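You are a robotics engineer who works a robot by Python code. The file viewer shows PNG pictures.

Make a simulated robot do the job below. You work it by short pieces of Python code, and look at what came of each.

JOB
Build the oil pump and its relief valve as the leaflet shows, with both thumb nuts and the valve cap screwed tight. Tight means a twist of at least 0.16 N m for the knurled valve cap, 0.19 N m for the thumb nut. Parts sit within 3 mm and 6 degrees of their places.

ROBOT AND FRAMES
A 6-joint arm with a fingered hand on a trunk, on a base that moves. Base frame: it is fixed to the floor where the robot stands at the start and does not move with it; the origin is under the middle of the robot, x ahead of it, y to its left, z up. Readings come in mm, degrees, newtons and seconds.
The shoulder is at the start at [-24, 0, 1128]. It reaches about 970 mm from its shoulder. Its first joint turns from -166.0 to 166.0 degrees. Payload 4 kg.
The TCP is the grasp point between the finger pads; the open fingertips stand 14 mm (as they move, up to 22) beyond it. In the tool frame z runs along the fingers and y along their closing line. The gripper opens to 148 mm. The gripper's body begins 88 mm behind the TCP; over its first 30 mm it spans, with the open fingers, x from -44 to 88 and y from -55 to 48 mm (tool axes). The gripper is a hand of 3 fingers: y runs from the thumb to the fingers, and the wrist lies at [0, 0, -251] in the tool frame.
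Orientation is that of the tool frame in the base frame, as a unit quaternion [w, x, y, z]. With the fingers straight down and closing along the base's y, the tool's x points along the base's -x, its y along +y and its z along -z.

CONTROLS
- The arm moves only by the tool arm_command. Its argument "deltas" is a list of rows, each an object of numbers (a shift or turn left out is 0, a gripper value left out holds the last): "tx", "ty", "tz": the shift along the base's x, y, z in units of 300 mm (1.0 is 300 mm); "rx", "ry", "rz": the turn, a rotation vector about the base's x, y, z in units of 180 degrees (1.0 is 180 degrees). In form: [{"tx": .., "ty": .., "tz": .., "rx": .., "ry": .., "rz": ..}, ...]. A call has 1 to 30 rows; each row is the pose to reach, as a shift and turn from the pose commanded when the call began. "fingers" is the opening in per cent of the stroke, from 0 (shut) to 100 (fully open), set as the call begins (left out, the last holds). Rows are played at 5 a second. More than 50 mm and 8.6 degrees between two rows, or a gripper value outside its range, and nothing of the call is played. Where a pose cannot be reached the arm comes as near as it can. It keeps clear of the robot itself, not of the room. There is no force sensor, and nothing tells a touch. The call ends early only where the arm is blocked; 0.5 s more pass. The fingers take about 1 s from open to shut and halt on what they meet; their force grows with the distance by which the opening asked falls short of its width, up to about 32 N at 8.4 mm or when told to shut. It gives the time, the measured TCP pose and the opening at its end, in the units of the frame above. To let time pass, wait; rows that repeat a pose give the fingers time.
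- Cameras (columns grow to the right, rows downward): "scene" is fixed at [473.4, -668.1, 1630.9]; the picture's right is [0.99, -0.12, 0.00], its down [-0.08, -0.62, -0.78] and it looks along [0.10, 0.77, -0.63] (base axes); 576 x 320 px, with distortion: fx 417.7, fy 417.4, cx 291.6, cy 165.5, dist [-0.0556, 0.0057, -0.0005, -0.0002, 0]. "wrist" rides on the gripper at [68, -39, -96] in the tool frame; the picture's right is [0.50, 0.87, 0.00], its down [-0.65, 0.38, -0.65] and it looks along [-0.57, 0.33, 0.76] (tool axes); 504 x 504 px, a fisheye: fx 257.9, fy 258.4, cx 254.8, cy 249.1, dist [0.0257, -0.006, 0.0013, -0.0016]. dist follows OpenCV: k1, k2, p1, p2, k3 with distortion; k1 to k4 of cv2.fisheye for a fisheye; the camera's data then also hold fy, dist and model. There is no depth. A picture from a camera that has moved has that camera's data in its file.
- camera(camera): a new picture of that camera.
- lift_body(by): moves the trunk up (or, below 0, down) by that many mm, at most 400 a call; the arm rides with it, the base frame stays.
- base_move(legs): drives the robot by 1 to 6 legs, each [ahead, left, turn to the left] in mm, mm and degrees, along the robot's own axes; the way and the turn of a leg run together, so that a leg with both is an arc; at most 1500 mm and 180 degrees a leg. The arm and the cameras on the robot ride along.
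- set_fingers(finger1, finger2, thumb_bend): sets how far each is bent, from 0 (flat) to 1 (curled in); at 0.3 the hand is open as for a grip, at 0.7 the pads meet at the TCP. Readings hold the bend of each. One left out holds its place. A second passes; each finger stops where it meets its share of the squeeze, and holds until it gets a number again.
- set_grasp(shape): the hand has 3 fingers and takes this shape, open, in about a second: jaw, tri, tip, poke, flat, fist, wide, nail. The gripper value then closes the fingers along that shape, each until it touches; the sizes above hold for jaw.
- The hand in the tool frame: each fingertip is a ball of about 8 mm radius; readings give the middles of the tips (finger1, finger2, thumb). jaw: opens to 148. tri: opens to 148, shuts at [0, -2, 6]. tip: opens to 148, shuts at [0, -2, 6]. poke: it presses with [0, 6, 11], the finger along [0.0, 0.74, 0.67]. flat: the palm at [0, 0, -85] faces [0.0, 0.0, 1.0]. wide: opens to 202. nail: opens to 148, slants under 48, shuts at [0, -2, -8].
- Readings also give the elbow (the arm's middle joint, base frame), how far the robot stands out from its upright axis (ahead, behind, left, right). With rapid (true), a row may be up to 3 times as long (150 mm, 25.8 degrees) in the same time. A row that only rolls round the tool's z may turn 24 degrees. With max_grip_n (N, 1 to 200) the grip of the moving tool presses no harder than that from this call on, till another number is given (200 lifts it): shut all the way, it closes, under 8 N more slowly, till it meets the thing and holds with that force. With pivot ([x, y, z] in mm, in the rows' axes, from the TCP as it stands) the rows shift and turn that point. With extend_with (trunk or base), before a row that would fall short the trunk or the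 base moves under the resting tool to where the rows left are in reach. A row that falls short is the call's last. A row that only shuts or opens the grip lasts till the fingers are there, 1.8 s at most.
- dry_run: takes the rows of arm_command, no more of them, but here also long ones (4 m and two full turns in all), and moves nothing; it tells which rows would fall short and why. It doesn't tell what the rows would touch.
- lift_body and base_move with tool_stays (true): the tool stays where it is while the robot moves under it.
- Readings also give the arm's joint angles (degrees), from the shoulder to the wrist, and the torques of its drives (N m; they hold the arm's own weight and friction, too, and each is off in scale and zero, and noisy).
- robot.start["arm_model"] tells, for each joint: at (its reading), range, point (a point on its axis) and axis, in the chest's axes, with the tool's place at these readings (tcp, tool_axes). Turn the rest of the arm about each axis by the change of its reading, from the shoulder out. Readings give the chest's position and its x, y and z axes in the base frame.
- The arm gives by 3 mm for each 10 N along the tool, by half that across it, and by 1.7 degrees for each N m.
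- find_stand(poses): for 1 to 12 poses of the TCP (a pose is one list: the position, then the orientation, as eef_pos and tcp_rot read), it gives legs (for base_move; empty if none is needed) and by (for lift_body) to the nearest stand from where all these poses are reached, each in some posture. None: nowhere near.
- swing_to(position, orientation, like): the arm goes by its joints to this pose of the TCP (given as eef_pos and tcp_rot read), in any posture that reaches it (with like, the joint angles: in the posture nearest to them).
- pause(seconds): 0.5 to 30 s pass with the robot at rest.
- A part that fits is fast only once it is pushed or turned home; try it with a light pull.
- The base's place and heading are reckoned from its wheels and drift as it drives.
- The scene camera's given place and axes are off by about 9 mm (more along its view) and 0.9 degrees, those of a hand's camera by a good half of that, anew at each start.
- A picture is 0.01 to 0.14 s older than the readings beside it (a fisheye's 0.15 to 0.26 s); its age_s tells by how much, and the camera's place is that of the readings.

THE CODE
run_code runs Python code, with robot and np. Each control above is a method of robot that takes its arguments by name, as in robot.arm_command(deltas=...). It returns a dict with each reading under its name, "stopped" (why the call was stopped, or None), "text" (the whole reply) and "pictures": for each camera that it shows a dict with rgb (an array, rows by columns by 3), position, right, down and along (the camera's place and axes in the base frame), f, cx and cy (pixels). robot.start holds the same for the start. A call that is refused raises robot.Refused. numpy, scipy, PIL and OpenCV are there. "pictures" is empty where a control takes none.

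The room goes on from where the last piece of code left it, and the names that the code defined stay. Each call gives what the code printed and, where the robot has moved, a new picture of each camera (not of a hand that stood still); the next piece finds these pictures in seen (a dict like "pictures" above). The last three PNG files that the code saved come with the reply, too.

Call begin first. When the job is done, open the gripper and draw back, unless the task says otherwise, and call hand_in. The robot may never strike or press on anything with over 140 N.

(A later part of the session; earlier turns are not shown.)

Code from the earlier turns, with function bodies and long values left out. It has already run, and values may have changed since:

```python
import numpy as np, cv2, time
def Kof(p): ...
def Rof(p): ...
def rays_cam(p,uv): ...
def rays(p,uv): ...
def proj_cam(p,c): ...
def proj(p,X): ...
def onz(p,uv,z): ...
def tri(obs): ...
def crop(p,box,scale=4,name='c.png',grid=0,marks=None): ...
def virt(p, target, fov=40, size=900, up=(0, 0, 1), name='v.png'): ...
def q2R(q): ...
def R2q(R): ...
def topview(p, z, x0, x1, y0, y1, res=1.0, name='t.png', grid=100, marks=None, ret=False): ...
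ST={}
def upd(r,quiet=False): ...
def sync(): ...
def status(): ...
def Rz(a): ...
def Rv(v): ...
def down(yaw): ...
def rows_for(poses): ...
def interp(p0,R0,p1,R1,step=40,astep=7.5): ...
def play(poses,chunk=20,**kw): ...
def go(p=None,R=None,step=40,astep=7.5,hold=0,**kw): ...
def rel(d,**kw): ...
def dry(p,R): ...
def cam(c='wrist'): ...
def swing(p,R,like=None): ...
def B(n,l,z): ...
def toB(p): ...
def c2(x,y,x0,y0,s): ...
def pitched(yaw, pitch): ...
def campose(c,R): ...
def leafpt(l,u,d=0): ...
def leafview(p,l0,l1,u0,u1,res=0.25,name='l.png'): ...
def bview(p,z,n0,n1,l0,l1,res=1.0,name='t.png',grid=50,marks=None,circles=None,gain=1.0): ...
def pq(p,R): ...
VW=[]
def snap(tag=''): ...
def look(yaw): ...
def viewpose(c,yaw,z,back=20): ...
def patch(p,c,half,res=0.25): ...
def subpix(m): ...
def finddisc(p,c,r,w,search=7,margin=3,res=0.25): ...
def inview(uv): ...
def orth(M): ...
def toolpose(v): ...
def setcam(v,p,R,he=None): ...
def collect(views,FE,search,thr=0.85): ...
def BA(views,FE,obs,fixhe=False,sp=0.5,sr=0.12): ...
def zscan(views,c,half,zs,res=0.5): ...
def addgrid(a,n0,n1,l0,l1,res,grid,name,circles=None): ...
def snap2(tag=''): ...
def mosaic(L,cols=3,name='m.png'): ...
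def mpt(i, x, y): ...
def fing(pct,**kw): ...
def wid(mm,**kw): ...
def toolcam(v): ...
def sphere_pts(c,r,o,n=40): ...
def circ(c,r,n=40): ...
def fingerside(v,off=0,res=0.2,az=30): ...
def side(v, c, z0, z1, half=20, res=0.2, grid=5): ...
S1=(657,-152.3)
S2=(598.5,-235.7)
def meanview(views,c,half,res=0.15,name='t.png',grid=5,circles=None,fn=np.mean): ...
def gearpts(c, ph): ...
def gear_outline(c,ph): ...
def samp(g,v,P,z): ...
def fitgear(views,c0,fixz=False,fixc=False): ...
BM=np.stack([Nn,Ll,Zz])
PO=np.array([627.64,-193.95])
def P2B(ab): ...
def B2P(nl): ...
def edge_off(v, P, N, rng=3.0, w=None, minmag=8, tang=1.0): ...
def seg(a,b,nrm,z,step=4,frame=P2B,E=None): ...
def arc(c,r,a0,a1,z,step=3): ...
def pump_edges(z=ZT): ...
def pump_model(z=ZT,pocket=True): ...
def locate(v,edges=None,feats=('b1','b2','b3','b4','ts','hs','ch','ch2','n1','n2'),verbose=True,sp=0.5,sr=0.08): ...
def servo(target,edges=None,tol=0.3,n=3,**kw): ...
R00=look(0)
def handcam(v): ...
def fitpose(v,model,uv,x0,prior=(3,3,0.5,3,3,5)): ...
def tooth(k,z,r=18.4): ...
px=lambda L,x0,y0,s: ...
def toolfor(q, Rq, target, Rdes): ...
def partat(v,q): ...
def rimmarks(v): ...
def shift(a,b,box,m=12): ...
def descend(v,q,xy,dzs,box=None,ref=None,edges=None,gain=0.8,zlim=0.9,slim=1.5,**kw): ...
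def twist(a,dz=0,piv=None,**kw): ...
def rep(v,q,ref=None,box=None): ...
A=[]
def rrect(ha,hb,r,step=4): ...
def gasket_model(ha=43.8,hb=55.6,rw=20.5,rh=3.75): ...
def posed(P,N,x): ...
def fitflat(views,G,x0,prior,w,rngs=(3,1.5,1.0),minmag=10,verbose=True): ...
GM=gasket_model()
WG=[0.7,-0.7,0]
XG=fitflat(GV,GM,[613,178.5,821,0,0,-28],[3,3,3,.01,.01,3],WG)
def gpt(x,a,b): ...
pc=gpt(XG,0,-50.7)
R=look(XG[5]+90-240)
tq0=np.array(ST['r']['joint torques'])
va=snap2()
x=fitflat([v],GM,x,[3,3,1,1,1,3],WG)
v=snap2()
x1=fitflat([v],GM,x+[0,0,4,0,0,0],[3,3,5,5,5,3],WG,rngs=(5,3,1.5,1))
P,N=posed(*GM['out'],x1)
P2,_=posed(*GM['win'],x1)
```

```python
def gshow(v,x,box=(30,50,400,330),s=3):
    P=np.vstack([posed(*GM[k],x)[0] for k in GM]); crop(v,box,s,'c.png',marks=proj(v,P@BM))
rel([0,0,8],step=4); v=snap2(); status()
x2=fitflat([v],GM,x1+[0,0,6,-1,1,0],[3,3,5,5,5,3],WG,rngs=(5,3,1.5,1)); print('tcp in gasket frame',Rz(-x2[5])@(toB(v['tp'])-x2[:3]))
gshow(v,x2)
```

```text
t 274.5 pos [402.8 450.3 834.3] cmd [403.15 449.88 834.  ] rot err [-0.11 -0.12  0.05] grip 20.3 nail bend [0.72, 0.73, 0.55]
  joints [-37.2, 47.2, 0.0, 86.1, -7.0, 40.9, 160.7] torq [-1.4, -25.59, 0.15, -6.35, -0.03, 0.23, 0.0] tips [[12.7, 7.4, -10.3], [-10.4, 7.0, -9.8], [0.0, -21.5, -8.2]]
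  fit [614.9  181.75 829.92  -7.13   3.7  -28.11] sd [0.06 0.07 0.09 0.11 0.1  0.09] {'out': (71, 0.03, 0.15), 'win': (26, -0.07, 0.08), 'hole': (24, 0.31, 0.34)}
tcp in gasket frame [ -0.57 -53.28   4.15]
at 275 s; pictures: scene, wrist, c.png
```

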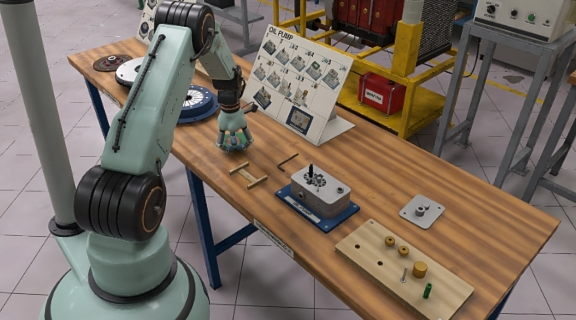

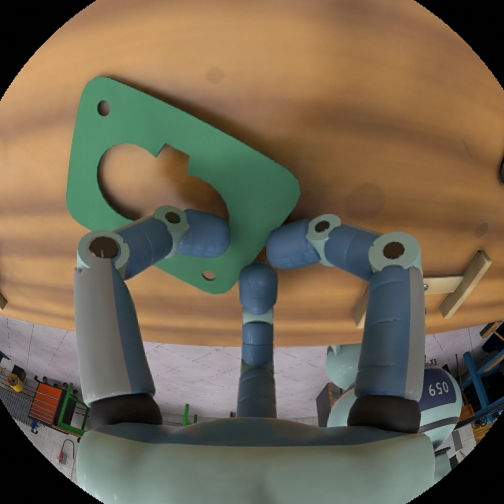

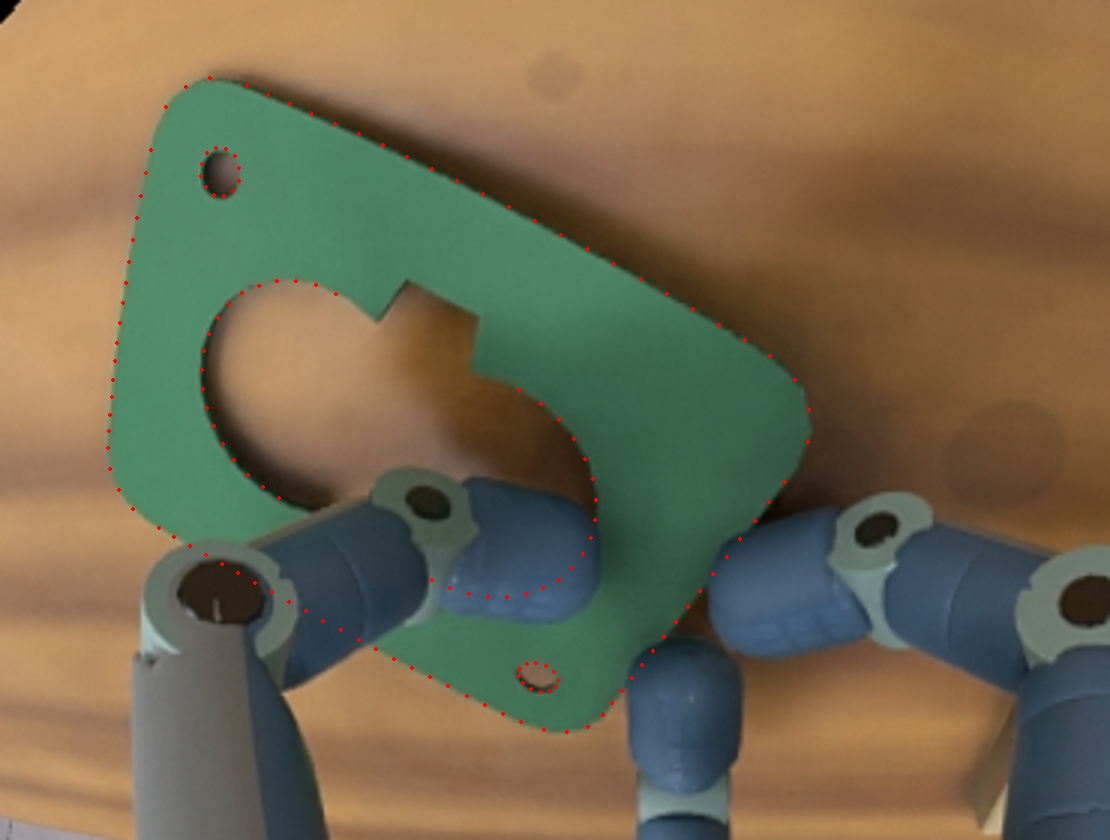

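```python
rel([0,0,8],step=4); v=snap2(); status()
x3=fitflat([v],GM,x2+[0,0,6,-2,1,0],[3,3,5,5,5,3],WG,rngs=(5,3,1.5,1)); print('tcp in gasket frame',Rz(-x3[5])@(toB(v['tp'])-x3[:3]),'ends',gpt(x3,0,55.6),gpt(x3,0,-55.6))
gshow(v,x3)
```

```text
t 275.8 pos [403.3 451.6 840.7] cmd [403.15 449.88 842.  ] rot err [-0.11 -0.12  0.05] grip 17.4 nail bend [0.74, 0.73, 0.57]
  joints [-37.2, 46.3, 0.0, 86.2, -6.9, 41.7, 160.6] torq [-1.35, -25.25, 0.09, -6.4, -0.02, 0.21, -0.03] tips [[9.7, 5.6, -10.7], [-10.0, 9.1, -10.2], [-0.3, -19.9, -6.9]]
  fit [614.43 178.55 840.57  -4.09   2.   -28.74] sd [0.06 0.08 0.1  0.11 0.11 0.09] {'out': (65, 0.04, 0.11), 'win': (27, -0.03, 0.14), 'hole': (24, 0.34, 0.34)}
tcp in gasket frame [ -0.63 -50.67   1.1 ] ends [641.09 227.14 836.16] [587.77 129.96 844.98]
at 276 s; pictures: scene, wrist, c.png
```

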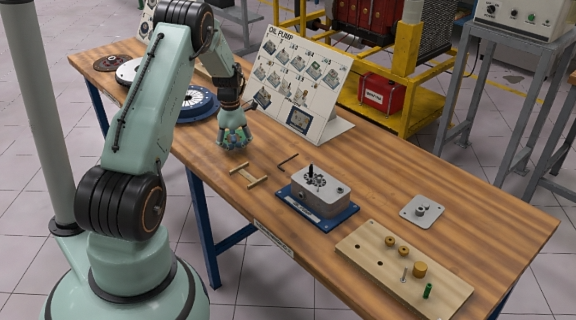

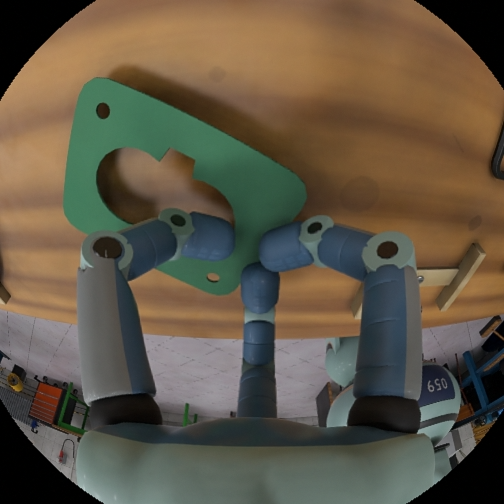

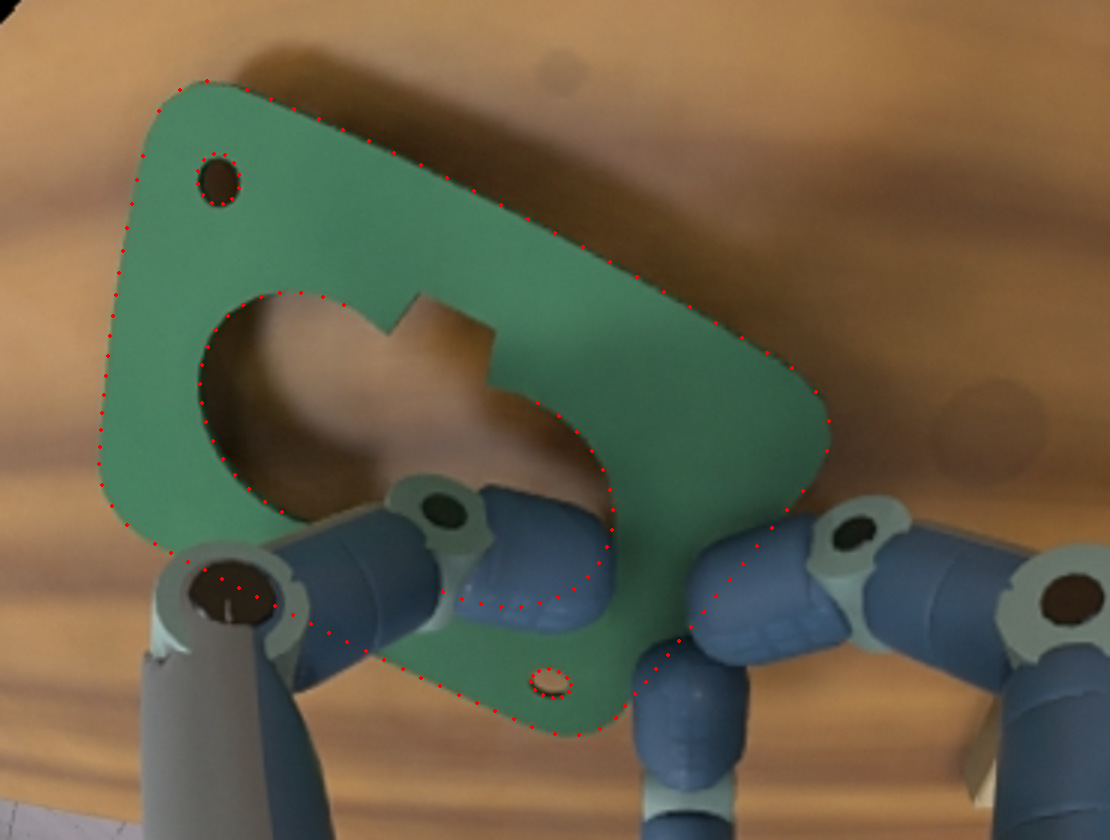

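```python
def x2RT(x): return Rv([x[3],x[4],0])@Rz(x[5]),np.array(x[:3],float)
def RT2x(R,t):
    nz=R[:,2]; ax=np.cross([0,0,1],nz); s=np.linalg.norm(ax); w=ax/max(s,1e-9)*np.degrees(np.arcsin(min(s,1)))
    Y=Rv(w).T@R; return np.r_[t,w[0],w[1],np.degrees(np.arctan2(Y[1,0],Y[0,0]))]
def handRT(v): return BM@v['tR']@R00.T@BM.T,toB(v['tp'])
def inhand(v,x):
    Rh,th=handRT(v); R,t=x2RT(x); return Rh.T@R,Rh.T@(t-th)
def predict(v,ih):
    Rh,th=handRT(v); return RT2x(Rh@ih[0],th+Rh@ih[1])
def track(v,ih,G,w,rngs=(3,1.5,1),verbose=False,**kw):
    x=fitflat([v],G,predict(v,ih),[3,3,3,3,3,3],w,rngs=rngs,verbose=verbose,**kw); ih2=inhand(v,x)
    print('  part',x,'| in hand',RT2x(*ih2),'grip',v['rd']['grip_width']); return x,ih2
ih=inhand(v,x3); print(RT2x(*ih))
robot.pause(seconds=2); v=snap2(); x,ih=track(v,ih,GM,WG)
rel([0,0,16],step=8); v=snap2(); x,ih=track(v,ih,GM,WG)
robot.pause(seconds=2); v=snap2(); x,ih=track(v,ih,GM,WG); status()
```

```text
[-26.43 -43.24  -1.02   3.86  -2.22 149.29]
  part [614.42 178.56 840.54  -4.09   2.02 -28.74] | in hand [-26.42 -43.25  -1.04   3.86  -2.24 149.29] grip 17.4
  part [615.15 178.05 856.17  -4.07   2.09 -28.85] | in hand [-26.42 -43.21  -1.09   3.85  -2.29 149.26] grip 17.4
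  part [615.15 177.97 856.16  -4.04   2.08 -28.87] | in hand [-26.41 -43.21  -1.1    3.82  -2.27 149.24] grip 17.4
t 282.0 pos [404.8 450.1 857.3] cmd [403.15 449.88 858.  ] rot err [-0.11 -0.12  0.05] grip 17.4 nail bend [0.74, 0.73, 0.57]
  joints [-37.3, 44.8, 0.0, 86.4, -6.8, 43.1, 160.5] torq [-1.34, -25.3, 0.19, -6.46, -0.02, 0.21, 0.01] tips [[9.7, 5.6, -10.7], [-10.0, 9.1, -10.2], [-0.3, -19.9, -6.9]]
at 282 s; pictures: scene, wrist
```

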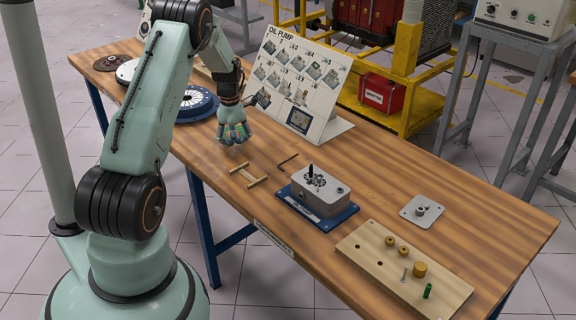

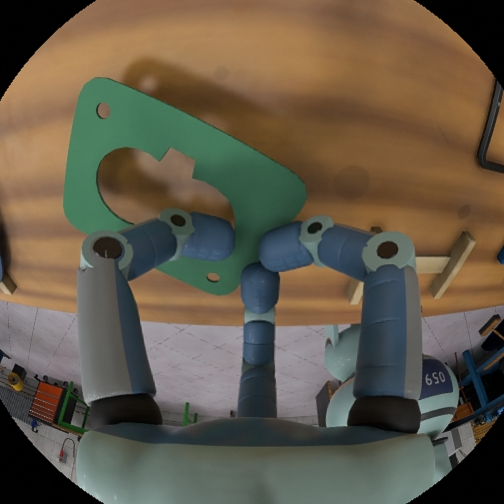

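```python
rel([0,0,100],step=20)
t,R=toolfor(ih[1],ih[0],[*PO,955],Rz(0.94)); print(t,dry(B(*t),R))
go(B(*t),R,step=22,astep=4); v=snap2(); x,ih=track(v,ih,GM,[0.7,-0.7,0]); locate(v,pump_model()); x=predict(v,ih); print(x); status()
gshow(v,x,(0,30,450,380))
```

```text
[ 627.88 -244.52  952.17] every row is in reach
fingertips at the last pose, as now bent (base frame): [[666.0, 165.0, 963.0], [652.0, 151.0, 962.0], [642.0, 180.0, 962.0]]
  part [ 627.06 -194.1   954.64   -0.38   -0.48    0.47] | in hand [-26.74 -42.76  -1.53   4.39  -1.91 148.63] grip 17.8
  loc: tcp [ 627.26 -245.01  952.44] -cmd [-0.62 -0.49  0.26] -read [ 0.33 -0.51  0.11] rot-cmd [-0.07  0.11  0.12] n 61 ['b3', 'b4', 'ts', 'hs', 'ch', 'n2'] rms 0.42
[ 627.44 -194.61  954.75   -0.37   -0.49    0.43]
t 287.9 pos [653.1 163.  952.5] cmd [653.73 163.26 952.17] rot err [-0.14  0.08  0.23] grip 17.8 nail bend [0.74, 0.73, 0.57]
  joints [5.9, 24.6, 0.0, 104.1, 7.2, 44.7, 77.6] torq [0.42, -20.53, 0.33, -6.59, 0.03, 0.27, 0.03] tips [[9.7, 5.6, -10.7], [-10.0, 9.1, -10.2], [-0.3, -19.9, -6.9]]
at 288 s; pictures: scene, wrist, c.png
```

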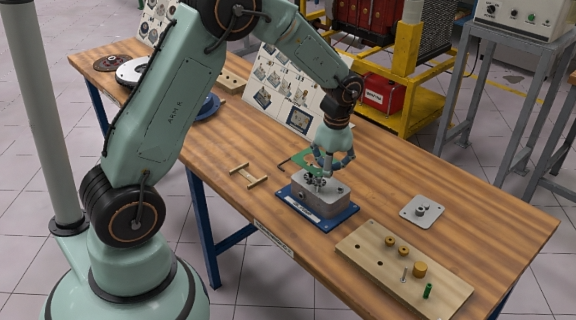

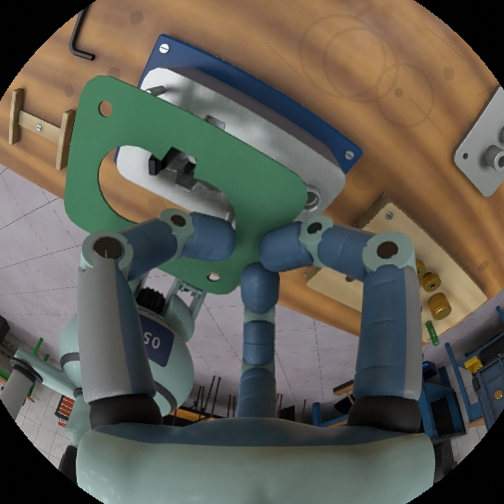

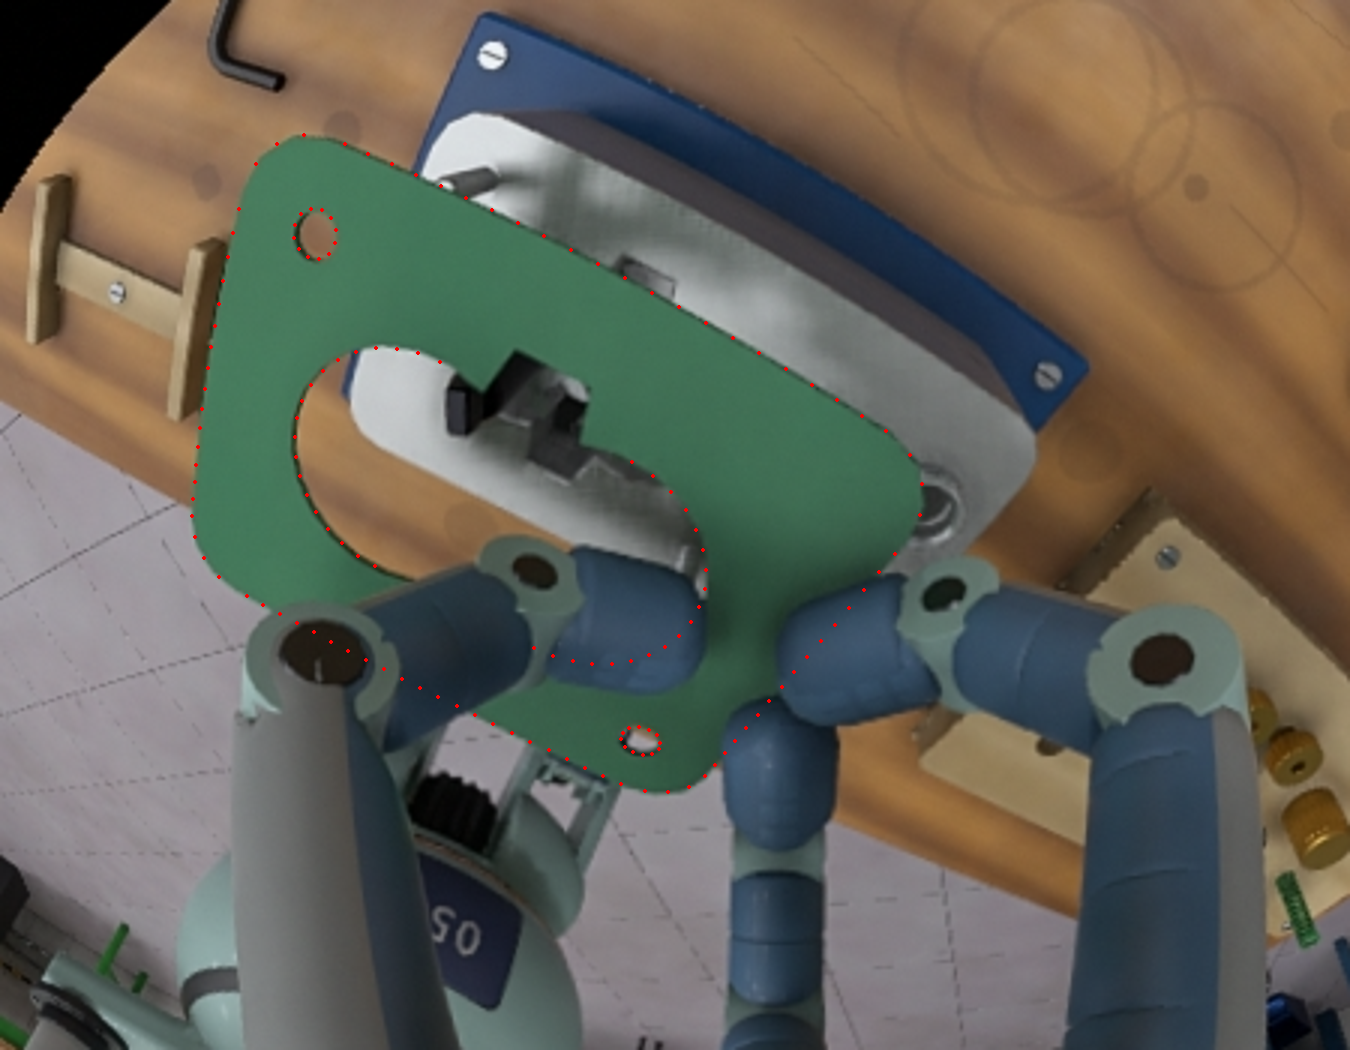

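```python
for S in (S1,S2):
    ob=[]
    for a in VW[:15]+A:
        qq,uv,s=finddisc(a,[*S,910.3],2.3,[1,1,1],1.5,1.0)
        if s>0.8: ob.append((a,uv))
    X,e=tri(ob); print(toB(X),B2P(toB(X)[:2]),len(ob),e)
def goal(v,ih,target,yaw,gain=1.0,**kw):
    # move so that the part (pose ih in hand) gets to target; correct by the present command error
    t,R=toolfor(ih[1],ih[0],target,Rz(yaw))
    ep=v['tp']-v['cp']; eR=v['tR']@v['cR'].T
    go(B(*t)-gain*ep,eR.T@R,**kw)
def holes(x): return np.array([gpt(x,30,41.2),gpt(x,-30,-41.2)])
STUD=P2B([[29.95,41.2],[-29.95,-41.2]])
for z in (930,916):
    goal(v,ih,[*PO,z],0.94,step=8); v=locate(snap2(),pump_model()); x,ih=track(v,ih,GM,WG); print('holes-studs',(holes(x)[:,:2]-STUD).ravel(),holes(x)[:,2])
P=np.vstack([posed(*GM[k],x)[0] for k in GM]+[circ([*s,910.5],2.5,12) for s in STUD]); crop(v,(50,60,330,310),5,'c.png',marks=proj(v,P@BM))
```

```text
[ 657.01 -152.23  910.81] [30.05 41.23] 2 [0.07, 0.07]
Traceback (most recent call last):
  File "code55", line 7, in <module>
    X,e=tri(ob); print(toB(X),B2P(toB(X)[:2]),len(ob),e)
        ~~~^^^^
numpy.linalg.LinAlgError: Singular matrix
at 288 s; pictures: none, as the robot has not moved
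```

```python
def goal(v,ih,target,yaw,gain=1.0,**kw):
    t,R=toolfor(ih[1],ih[0],target,Rz(yaw))
    ep=v['tp']-v['cp']; eR=v['tR']@v['cR'].T
    go(B(*t)-gain*ep,eR.T@R,**kw)
def holes(x): return np.array([gpt(x,30,41.2),gpt(x,-30,-41.2)])
STUD=P2B([[30.0,41.22],[-29.95,-41.25]])
for z in (930,916):
    goal(v,ih,[*PO,z],0.94,step=8); v=locate(snap2(),pump_model()); x,ih=track(v,ih,GM,WG); print('holes-studs',(holes(x)[:,:2]-STUD).ravel(),holes(x)[:,2])
P=np.vstack([posed(*GM[k],x)[0] for k in GM]+[circ([*s,910.5],2.5,12) for s in STUD]); crop(v,(50,60,330,310),5,'c.png',marks=proj(v,P@BM))
```

```text
loc: tcp [ 628.53 -244.04  927.12] -cmd [ 0.02 -0.2   0.02] -read [-0.41 -0.14 -0.34] rot-cmd [-0.1   0.01  0.1 ] n 53 ['b3', 'b4', 'hs', 'ch', 'n1', 'n2'] rms 0.64
  part [ 628.28 -193.62  929.7    -0.1    -0.09    0.92] | in hand [-26.75 -42.79  -1.56   4.45  -1.95 148.62] grip 17.8
holes-studs [0.66 0.3  0.58 0.39] [929.68 929.72]
  loc: tcp [ 628.1  -244.48  913.09] -cmd [ 0.22 -0.32 -0.22] -read [-0.67 -0.25  0.29] rot-cmd [-0.19 -0.09  0.08] n 42 ['b3', 'b4', 'hs', 'ch', 'n1', 'n2'] rms 0.65
  part [ 627.8  -194.02  915.69   -0.13    0.03    0.98] | in hand [-26.73 -42.85  -1.57   4.41  -2.09 148.68] grip 17.8
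holes-studs [ 0.13 -0.07  0.14 -0.04] [915.57 915.8 ]
at 291 s; pictures: scene, wrist, c.png
```

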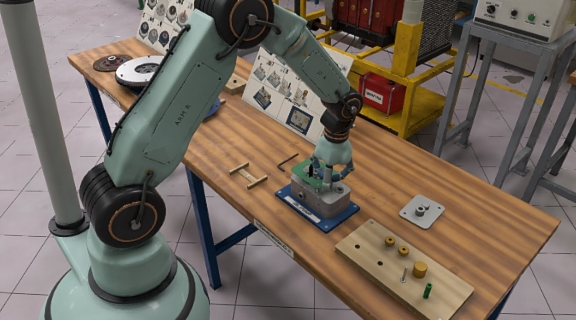

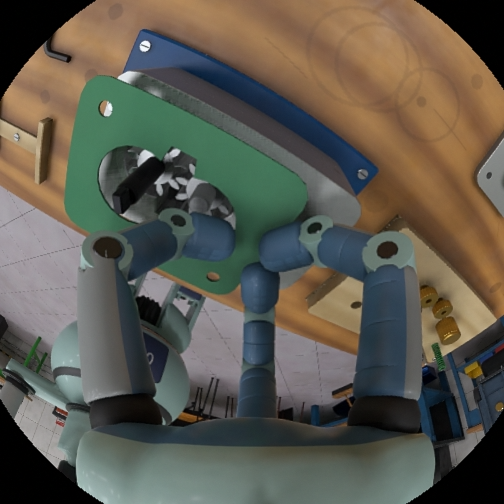

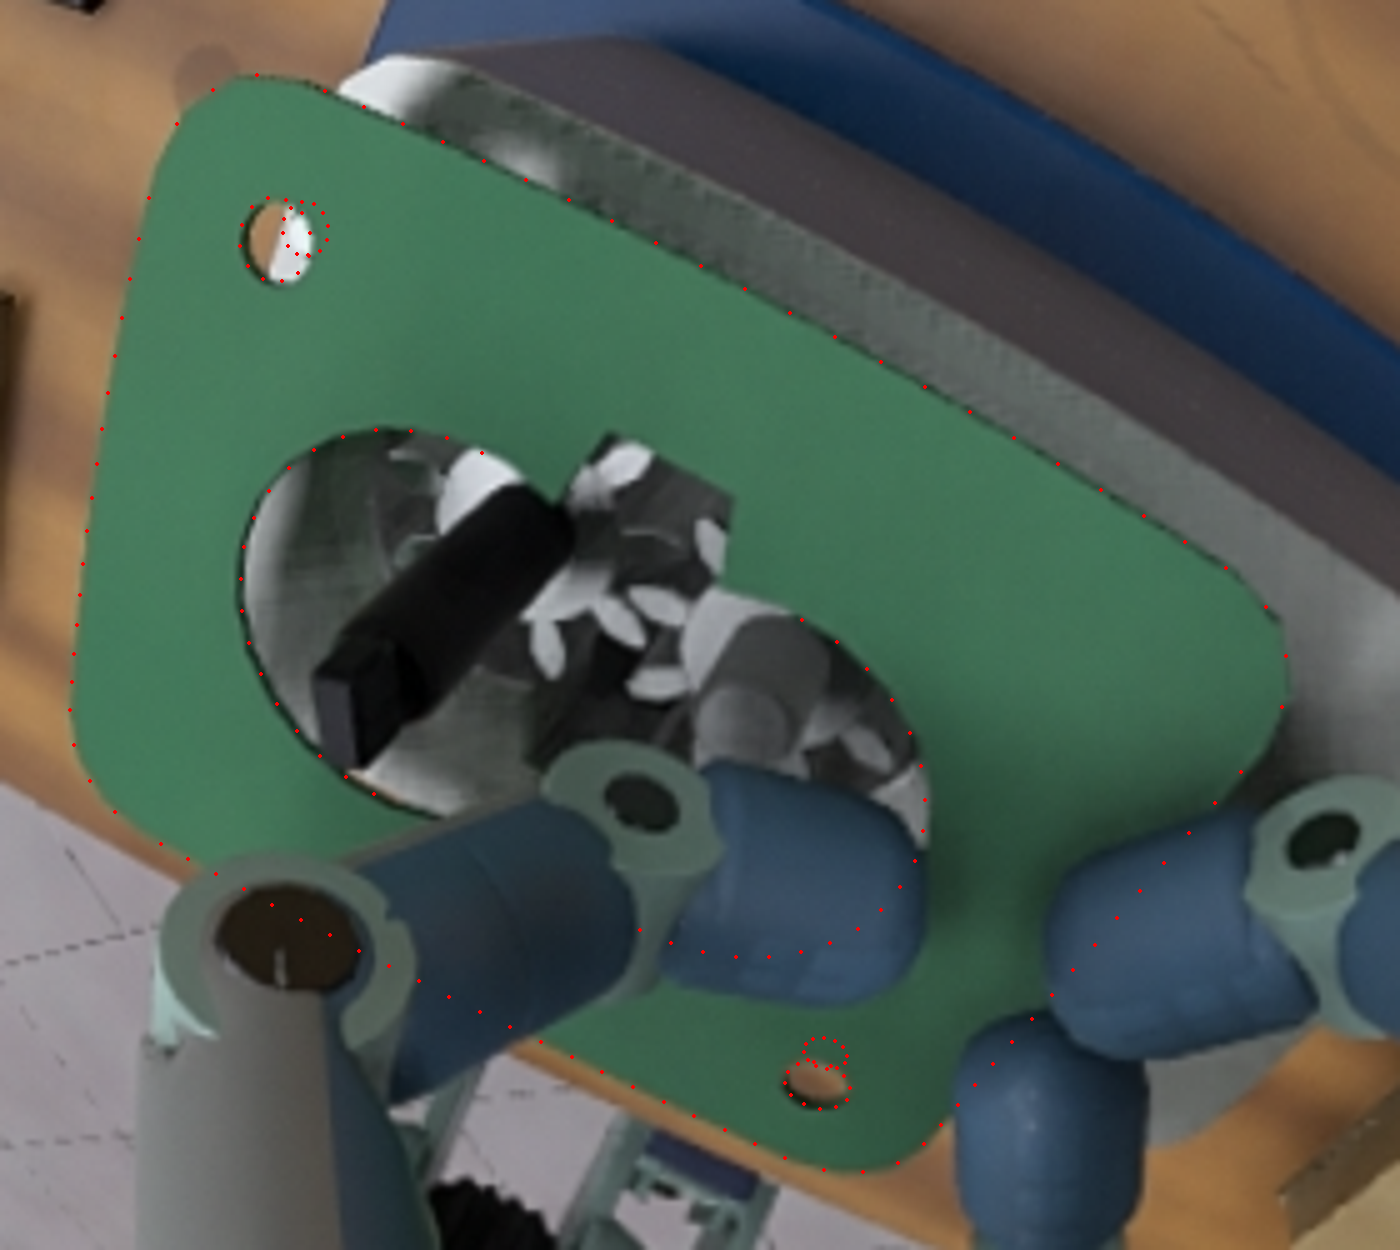

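```python
ih0=ih
def gstep(z):
    global v,x,ih
    goal(v,ih0,[*PO,z],0.94,gain=0.8,step=2); v=locate(snap2(),pump_model(),verbose=False); x,ih=track(v,ih,GM,WG,rngs=(2,1.2,1)); print('holes-studs',(holes(x)[:,:2]-STUD).ravel(),holes(x)[:,2],v['rd']['joint torques'])
    return np.abs(holes(x)[:,2]-holes(predict(v,ih0))[:,2]).max()<0.8
for z in (913.2,911.2,909.2):
    if not gstep(z): print('moved in hand'); break
P=np.vstack([posed(*GM[k],x)[0] for k in GM]+[circ([*s,910.5],2.5,12) for s in STUD]); uv=proj(v,P@BM)
mosaic([crop(v,(75,80,135,140),10,None,marks=uv),crop(v,(185,245,245,305),10,None,marks=uv),crop(v,(75,80,135,140),10,None),crop(v,(185,245,245,305),10,None)],2)
```

```text
part [ 627.76 -194.03  914.06   -0.14    0.1     1.01] | in hand [-26.74 -42.89  -1.59   4.44  -2.12 148.7 ] grip 17.8
holes-studs [ 0.07 -0.06  0.12 -0.06] [913.91 914.21] [0.72, -21.38, 0.11, -6.18, 0.03, 0.27, 0.0]
  part [ 627.71 -193.69  911.28    0.43    0.1     1.06] | in hand [-26.77 -42.91  -1.59   4.52  -2.16 148.74] grip 17.8
holes-studs [-0.02  0.31  0.11  0.25] [911.54 911.01] [0.71, -21.46, 0.15, -6.14, 0.05, 0.29, -0.01]
  part [ 627.76 -193.8   909.54   -0.32    0.05    1.02] | in hand [-26.77 -42.92  -1.61   4.54  -2.17 148.73] grip 17.8
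holes-studs [0.06 0.17 0.13 0.16] [909.28 909.8 ] [0.7, -21.53, 0.14, -6.07, 0.04, 0.31, -0.03]
at 294 s; pictures: scene, wrist, m.png
```

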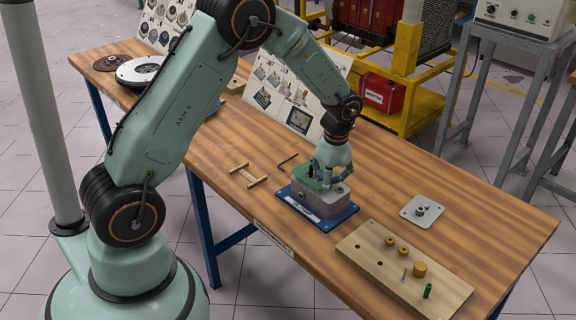

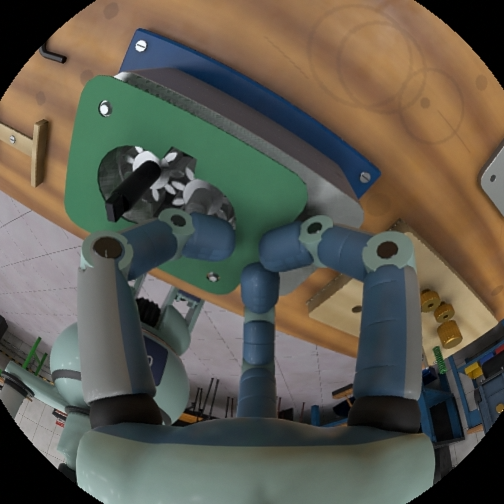

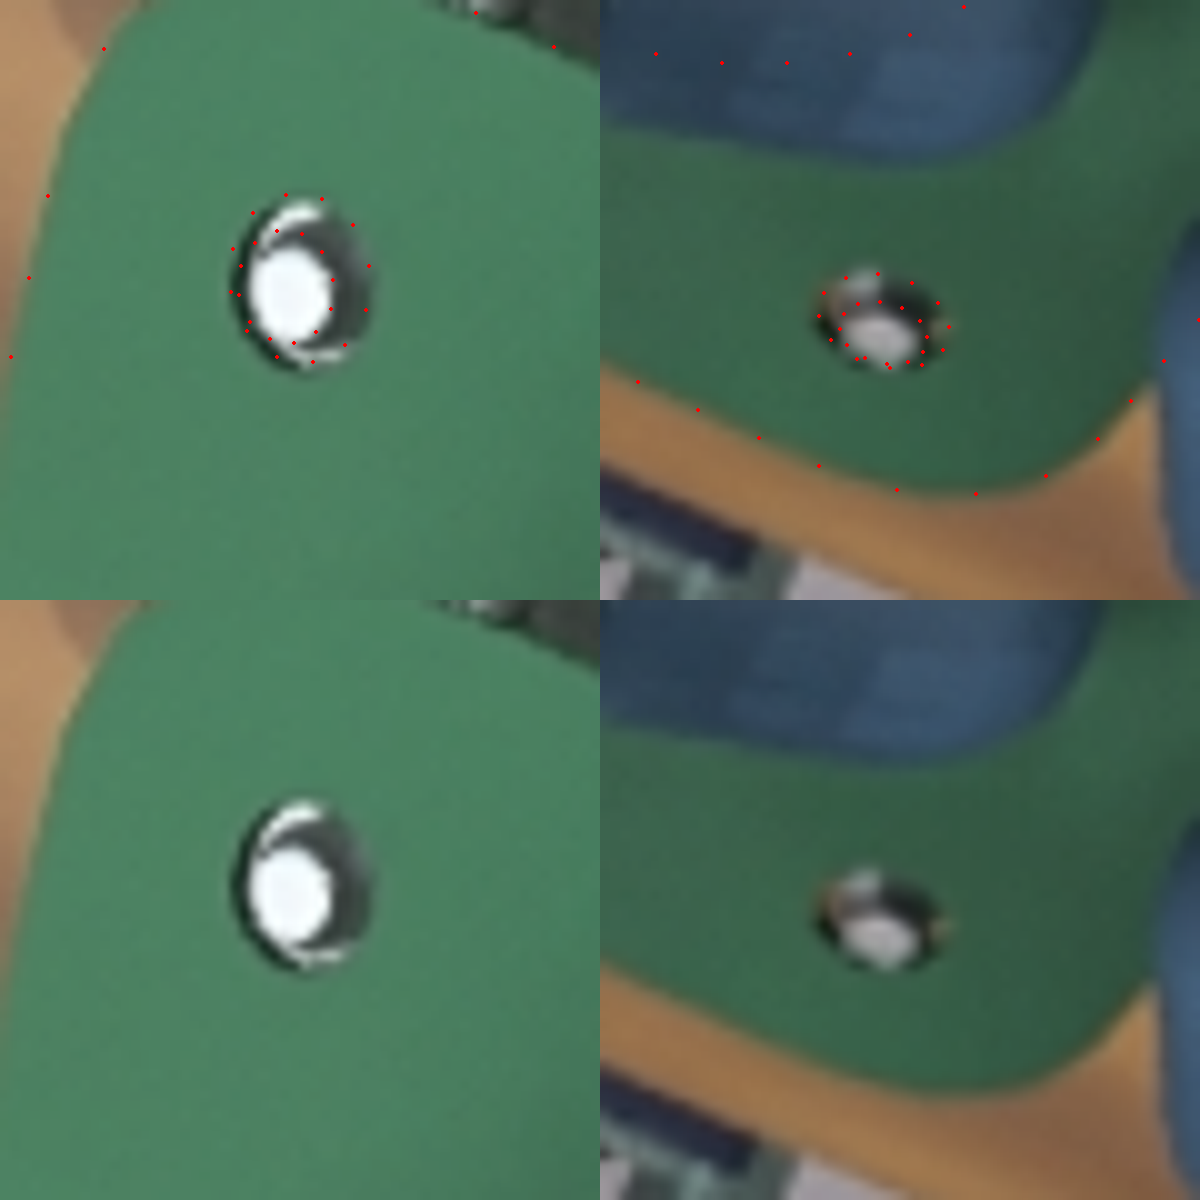

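```python
for z in (907,905,903.5,902):
    if not gstep(z): print('moved in hand'); break
    if v['rd']['joint torques'][1]>-20.6: print('touch'); break
status()
crop(v,(50,60,330,310),4,'c.png')
s=cam('scene'); crop(s,(280,140,370,220),10,'d.png')
```

```text
part [ 627.36 -193.27  906.9    -0.33   -0.08    0.91] | in hand [-26.89 -42.78  -1.45   4.62  -2.06 148.61] grip 17.8
holes-studs [-0.26  0.64 -0.36  0.74] [906.71 907.1 ] [0.54, -21.35, 0.25, -5.91, 0.07, 0.41, -0.01]
  part [ 628.1  -193.87  905.12    0.08   -0.47    0.92] | in hand [-26.88 -42.78  -1.4    4.59  -1.99 148.59] grip 17.8
holes-studs [0.47 0.04 0.39 0.14] [905.42 904.82] [0.78, -21.78, 0.12, -6.03, 0.08, 0.26, -0.01]
  part [ 628.14 -193.69  903.5    -0.33   -0.15    0.39] | in hand [-26.86 -42.77  -1.42   4.63  -2.   148.61] grip 17.8
holes-studs [ 0.9  -0.05  0.05  0.59] [903.33 903.66] [0.74, -21.43, 0.13, -5.95, 0.05, 0.26, -0.01]
  part [ 628.31 -194.41  901.8    -0.37   -0.19    0.96] | in hand [-26.87 -42.75  -1.37   4.65  -1.97 148.66] grip 17.8
holes-studs [ 0.65 -0.47  0.63 -0.42] [901.63 901.97] [0.67, -21.82, 0.23, -5.85, 0.07, 0.28, -0.02]
t 298.7 pos [655.  164.1 900. ] cmd [653.93 162.78 899.13] rot err [-0.38 -0.23 -0.12] grip 17.8 nail bend [0.74, 0.73, 0.57]
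  joints [5.9, 30.6, 0.0, 104.4, 8.3, 39.0, 75.7] torq [0.67, -21.82, 0.23, -5.85, 0.07, 0.28, -0.02] tips [[9.7, 5.6, -10.7], [-10.0, 9.1, -10.2], [-0.4, -19.4, -7.7]]
at 299 s; pictures: scene, wrist, c.png, d.png
```

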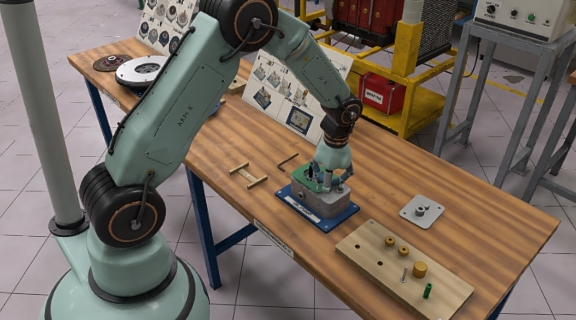

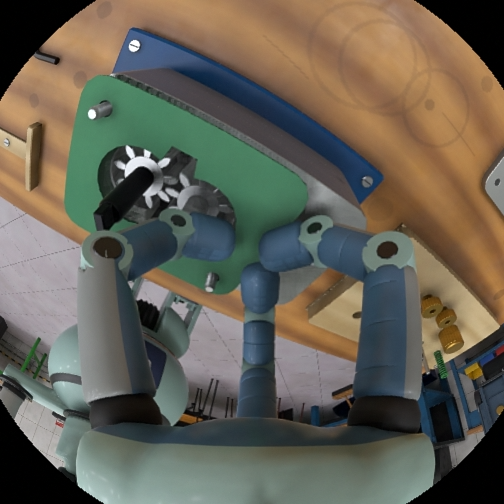

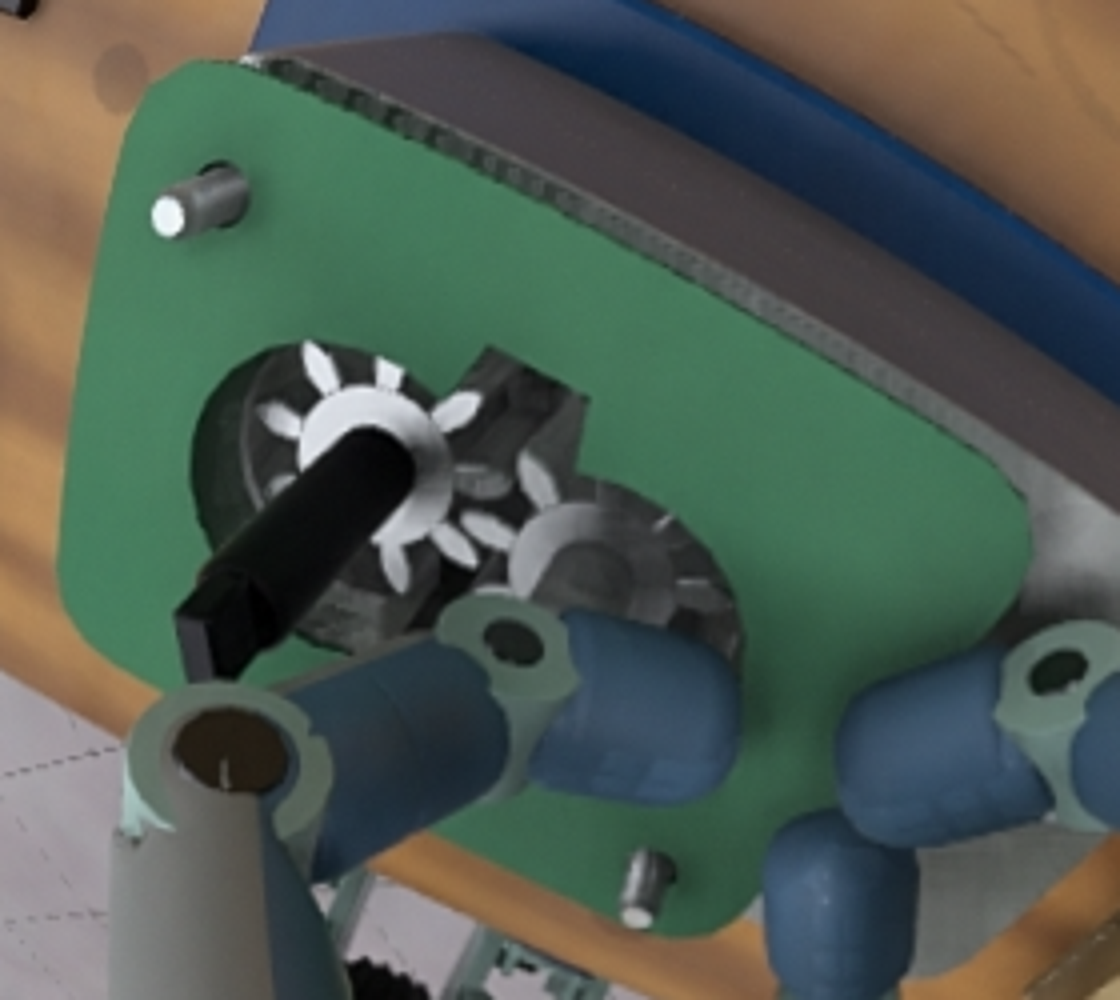

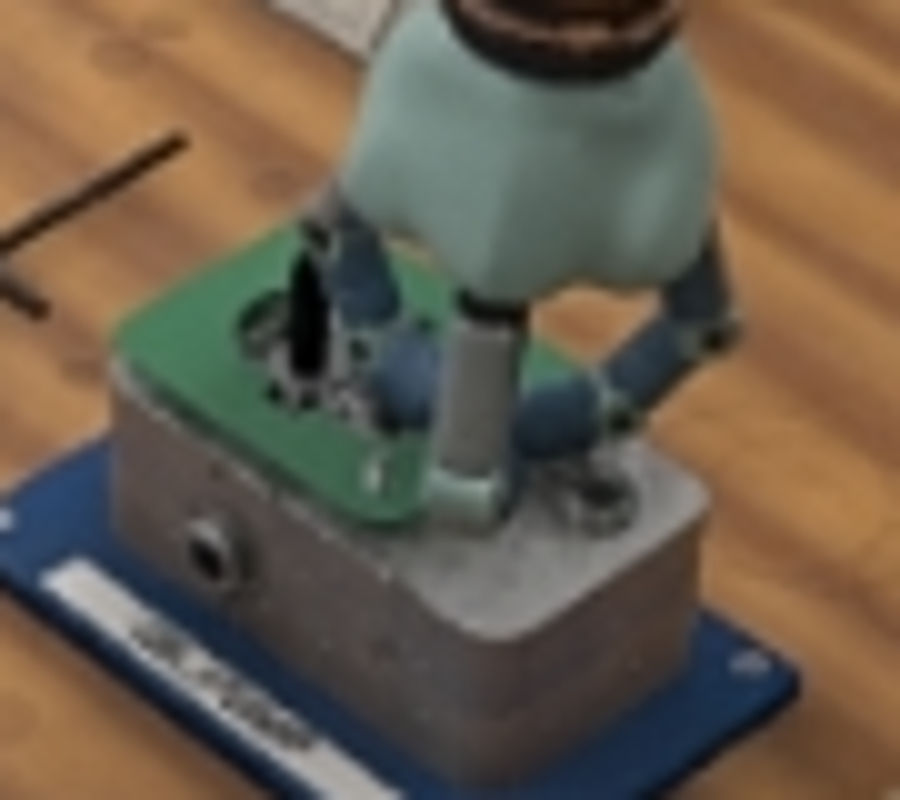

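```python
rel([0,0,2.0])
go(ST['cp']+B(0,-2,0),hold=3,fingers=38/1.481); robot.pause(seconds=1.0); v=locate(snap2(),pump_model()); status()
x=fitflat([v],GM,[*PO,891,0,0,0.94],[3,3,3,3,3,3],WG); print(x)
crop(v,(50,40,350,310),4,'c.png')
```

```text
loc: tcp [ 628.07 -247.01  901.07] -cmd [ 0.31  0.01 -0.07] -read [-0.25  0.72  0.14] rot-cmd [-0.32  0.01 -0.13] n 41 ['b3', 'b4', 'hs', 'ch', 'n2'] rms 0.57
t 301.7 pos [655.2 161.4 900.6] cmd [655.08 161.15 901.13] rot err [-0.38 -0.23 -0.12] grip 37.1 nail bend [0.64, 0.64, 0.52]
  joints [6.1, 30.3, 0.0, 104.5, 8.4, 39.2, 75.4] torq [0.74, -21.41, 0.13, -5.96, 0.06, 0.26, -0.04] tips [[23.3, 13.2, -8.2], [-24.1, 14.4, -7.7], [0.1, -27.0, -8.1]]
  fit [ 628.1  -194.35  891.69    0.09    0.06    1.66] sd [0.06 0.07 0.09 0.13 0.11 0.09] {'out': (73, -0.01, 0.09), 'win': (27, -0.21, 0.09), 'hole': (10, -0.27, 0.47)}
[ 628.1  -194.35  891.69    0.09    0.06    1.66]
at 302 s; pictures: scene, wrist, c.png
```

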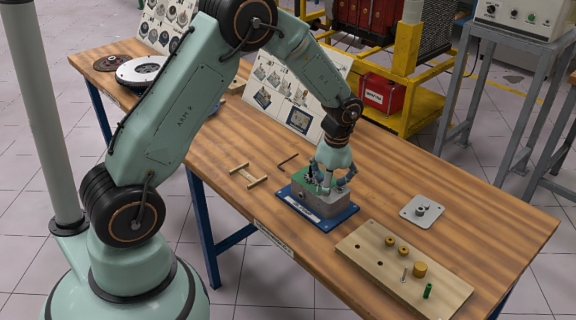

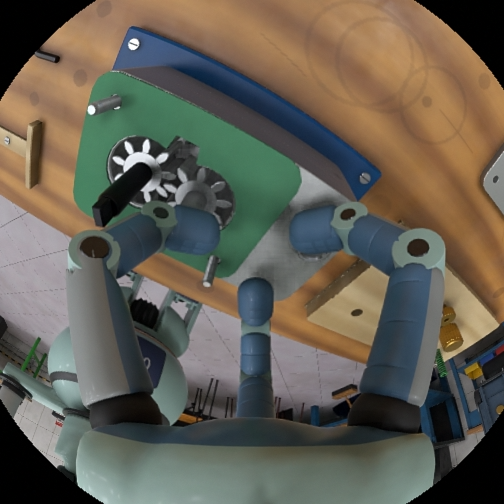

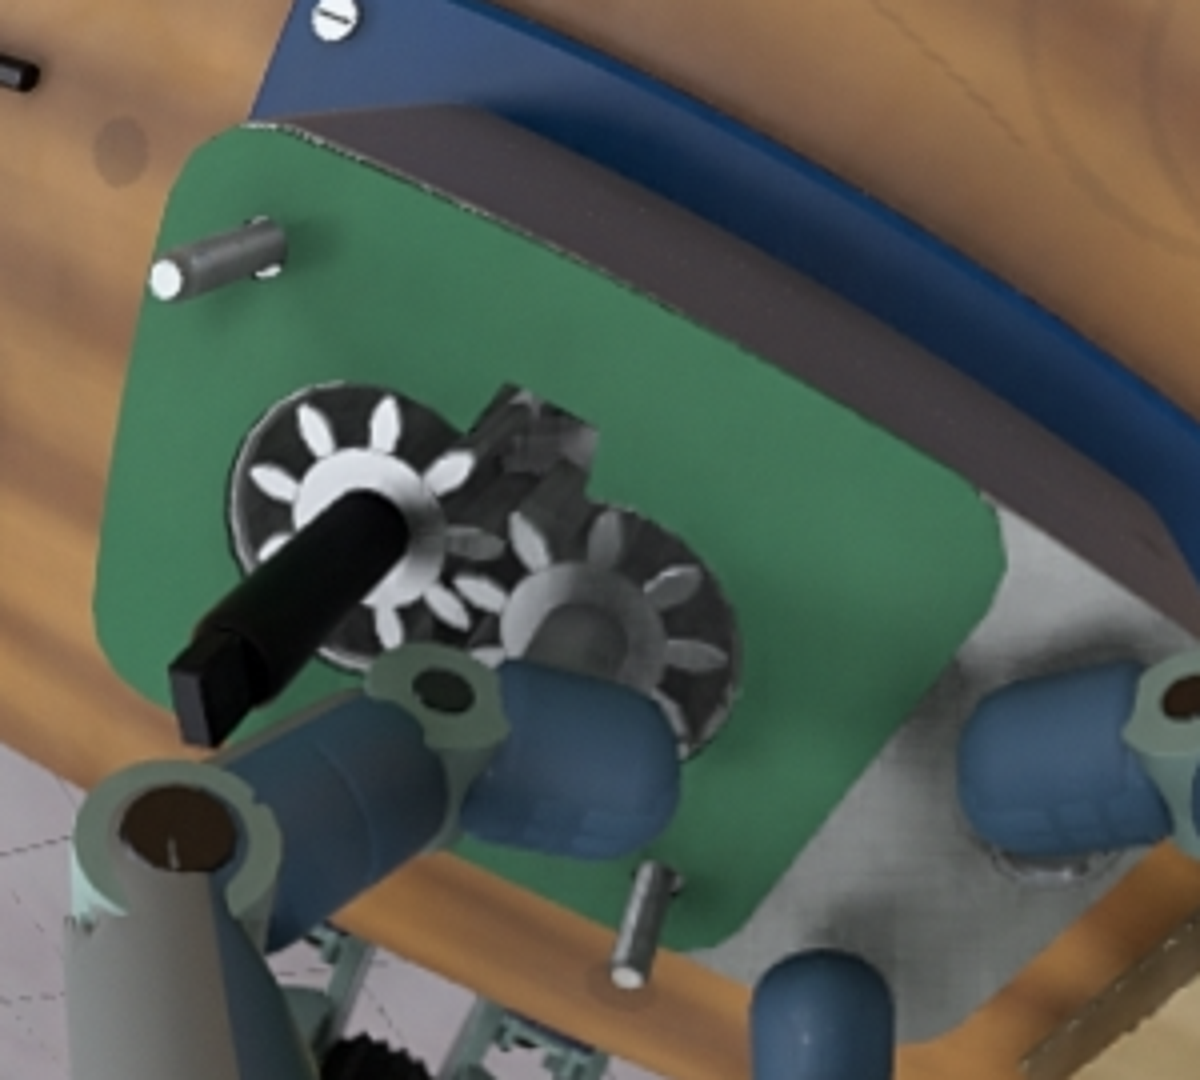

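```python
go(ST['cp']+B(0,-3,15),step=5); rel([0,0,55],step=20); upd(robot.set_grasp(shape='tri')); wid(50)
go(B(700,-330,975),look(-90))
CV=[]
for yaw,pit,c,z in [(-90,0,(800,-440),920),(-150,0,(775,-440),920),(-40,0,(805,-440),920),(0,20,(770,-430),890),(30,0,(790,-410),920),(90,0,(790,-410),920)]:
    R=pitched(yaw,pit); p=B(c[0],c[1],z)
    t=dry(p,R)
    if not t.startswith('every'): print(yaw,pit,t); continue
    go(p,R); v=locate(snap2('cover'),None); CV.append(v); print(yaw,pit,ST['r']['joint angles'])
mosaic(CV)
mosaic([bview(v,826.5,735,880,-500,-360,0.3,name=None,grid=20) for v in CV],3,'c.png')
```

```text
loc: tcp [ 799.89 -441.18  921.47] -cmd [-0.11 -1.18  1.47] -read [-0.27 -1.08  0.08] rot-cmd [0.07 0.15 0.08] n 0 ['ts', 'ch', 'n1'] rms 0.42
-90 0 [19.2, 61.1, 0.0, 38.0, 2.5, 74.0, 10.5]
  loc: tcp [ 775.61 -439.11  920.41] -cmd [0.61 0.89 0.41] -read [-0.46 -0.31 -0.06] rot-cmd [ 0.04 -0.06  0.07] n 0 ['ch', 'ch2', 'n1', 'n2'] rms 0.35
-150 0 [19.7, 54.6, 0.0, 51.6, 2.8, 66.8, 69.6]
  loc: tcp [ 805.42 -439.91  920.48] -cmd [0.42 0.09 0.48] -read [-0.28  0.24  0.24] rot-cmd [0.19 0.09 0.07] n 0 ['ch', 'ch2', 'n1', 'n2'] rms 0.40
-40 0 [19.0, 63.1, 0.0, 34.1, 2.6, 75.9, -39.2]
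  loc: tcp [ 770.41 -429.61  890.02] -cmd [0.41 0.39 0.02] -read [-0.32 -1.15  0.05] rot-cmd [ 0.13 -0.1  -0.21] n 0 ['ch2'] rms 0.51
0 20 [21.5, 43.8, 0.0, 82.7, 20.2, 29.0, -96.5]
  loc: tcp [ 791.62 -409.14  920.23] -cmd [1.62 0.86 0.23] -read [-0.49  0.17 -0.11] rot-cmd [-0.14  0.03 -0.14] n 0 ['ts', 'ch'] rms 0.20
30 0 [16.8, 56.0, 0.0, 48.5, 2.2, 68.4, -107.0]
  loc: tcp [ 791.03 -409.46  919.61] -cmd [ 1.03  0.54 -0.39] -read [-0.12  0.65 -0.55] rot-cmd [-0.04  0.   -0.01] n 0 ['b4', 'ts', 'ch', 'ch2', 'n1', 'n2'] rms 1.00
90 0 [16.8, 55.9, 0.0, 48.9, 2.2, 68.1, -167.2]
at 324 s; pictures: scene, wrist, m.png, c.png
```

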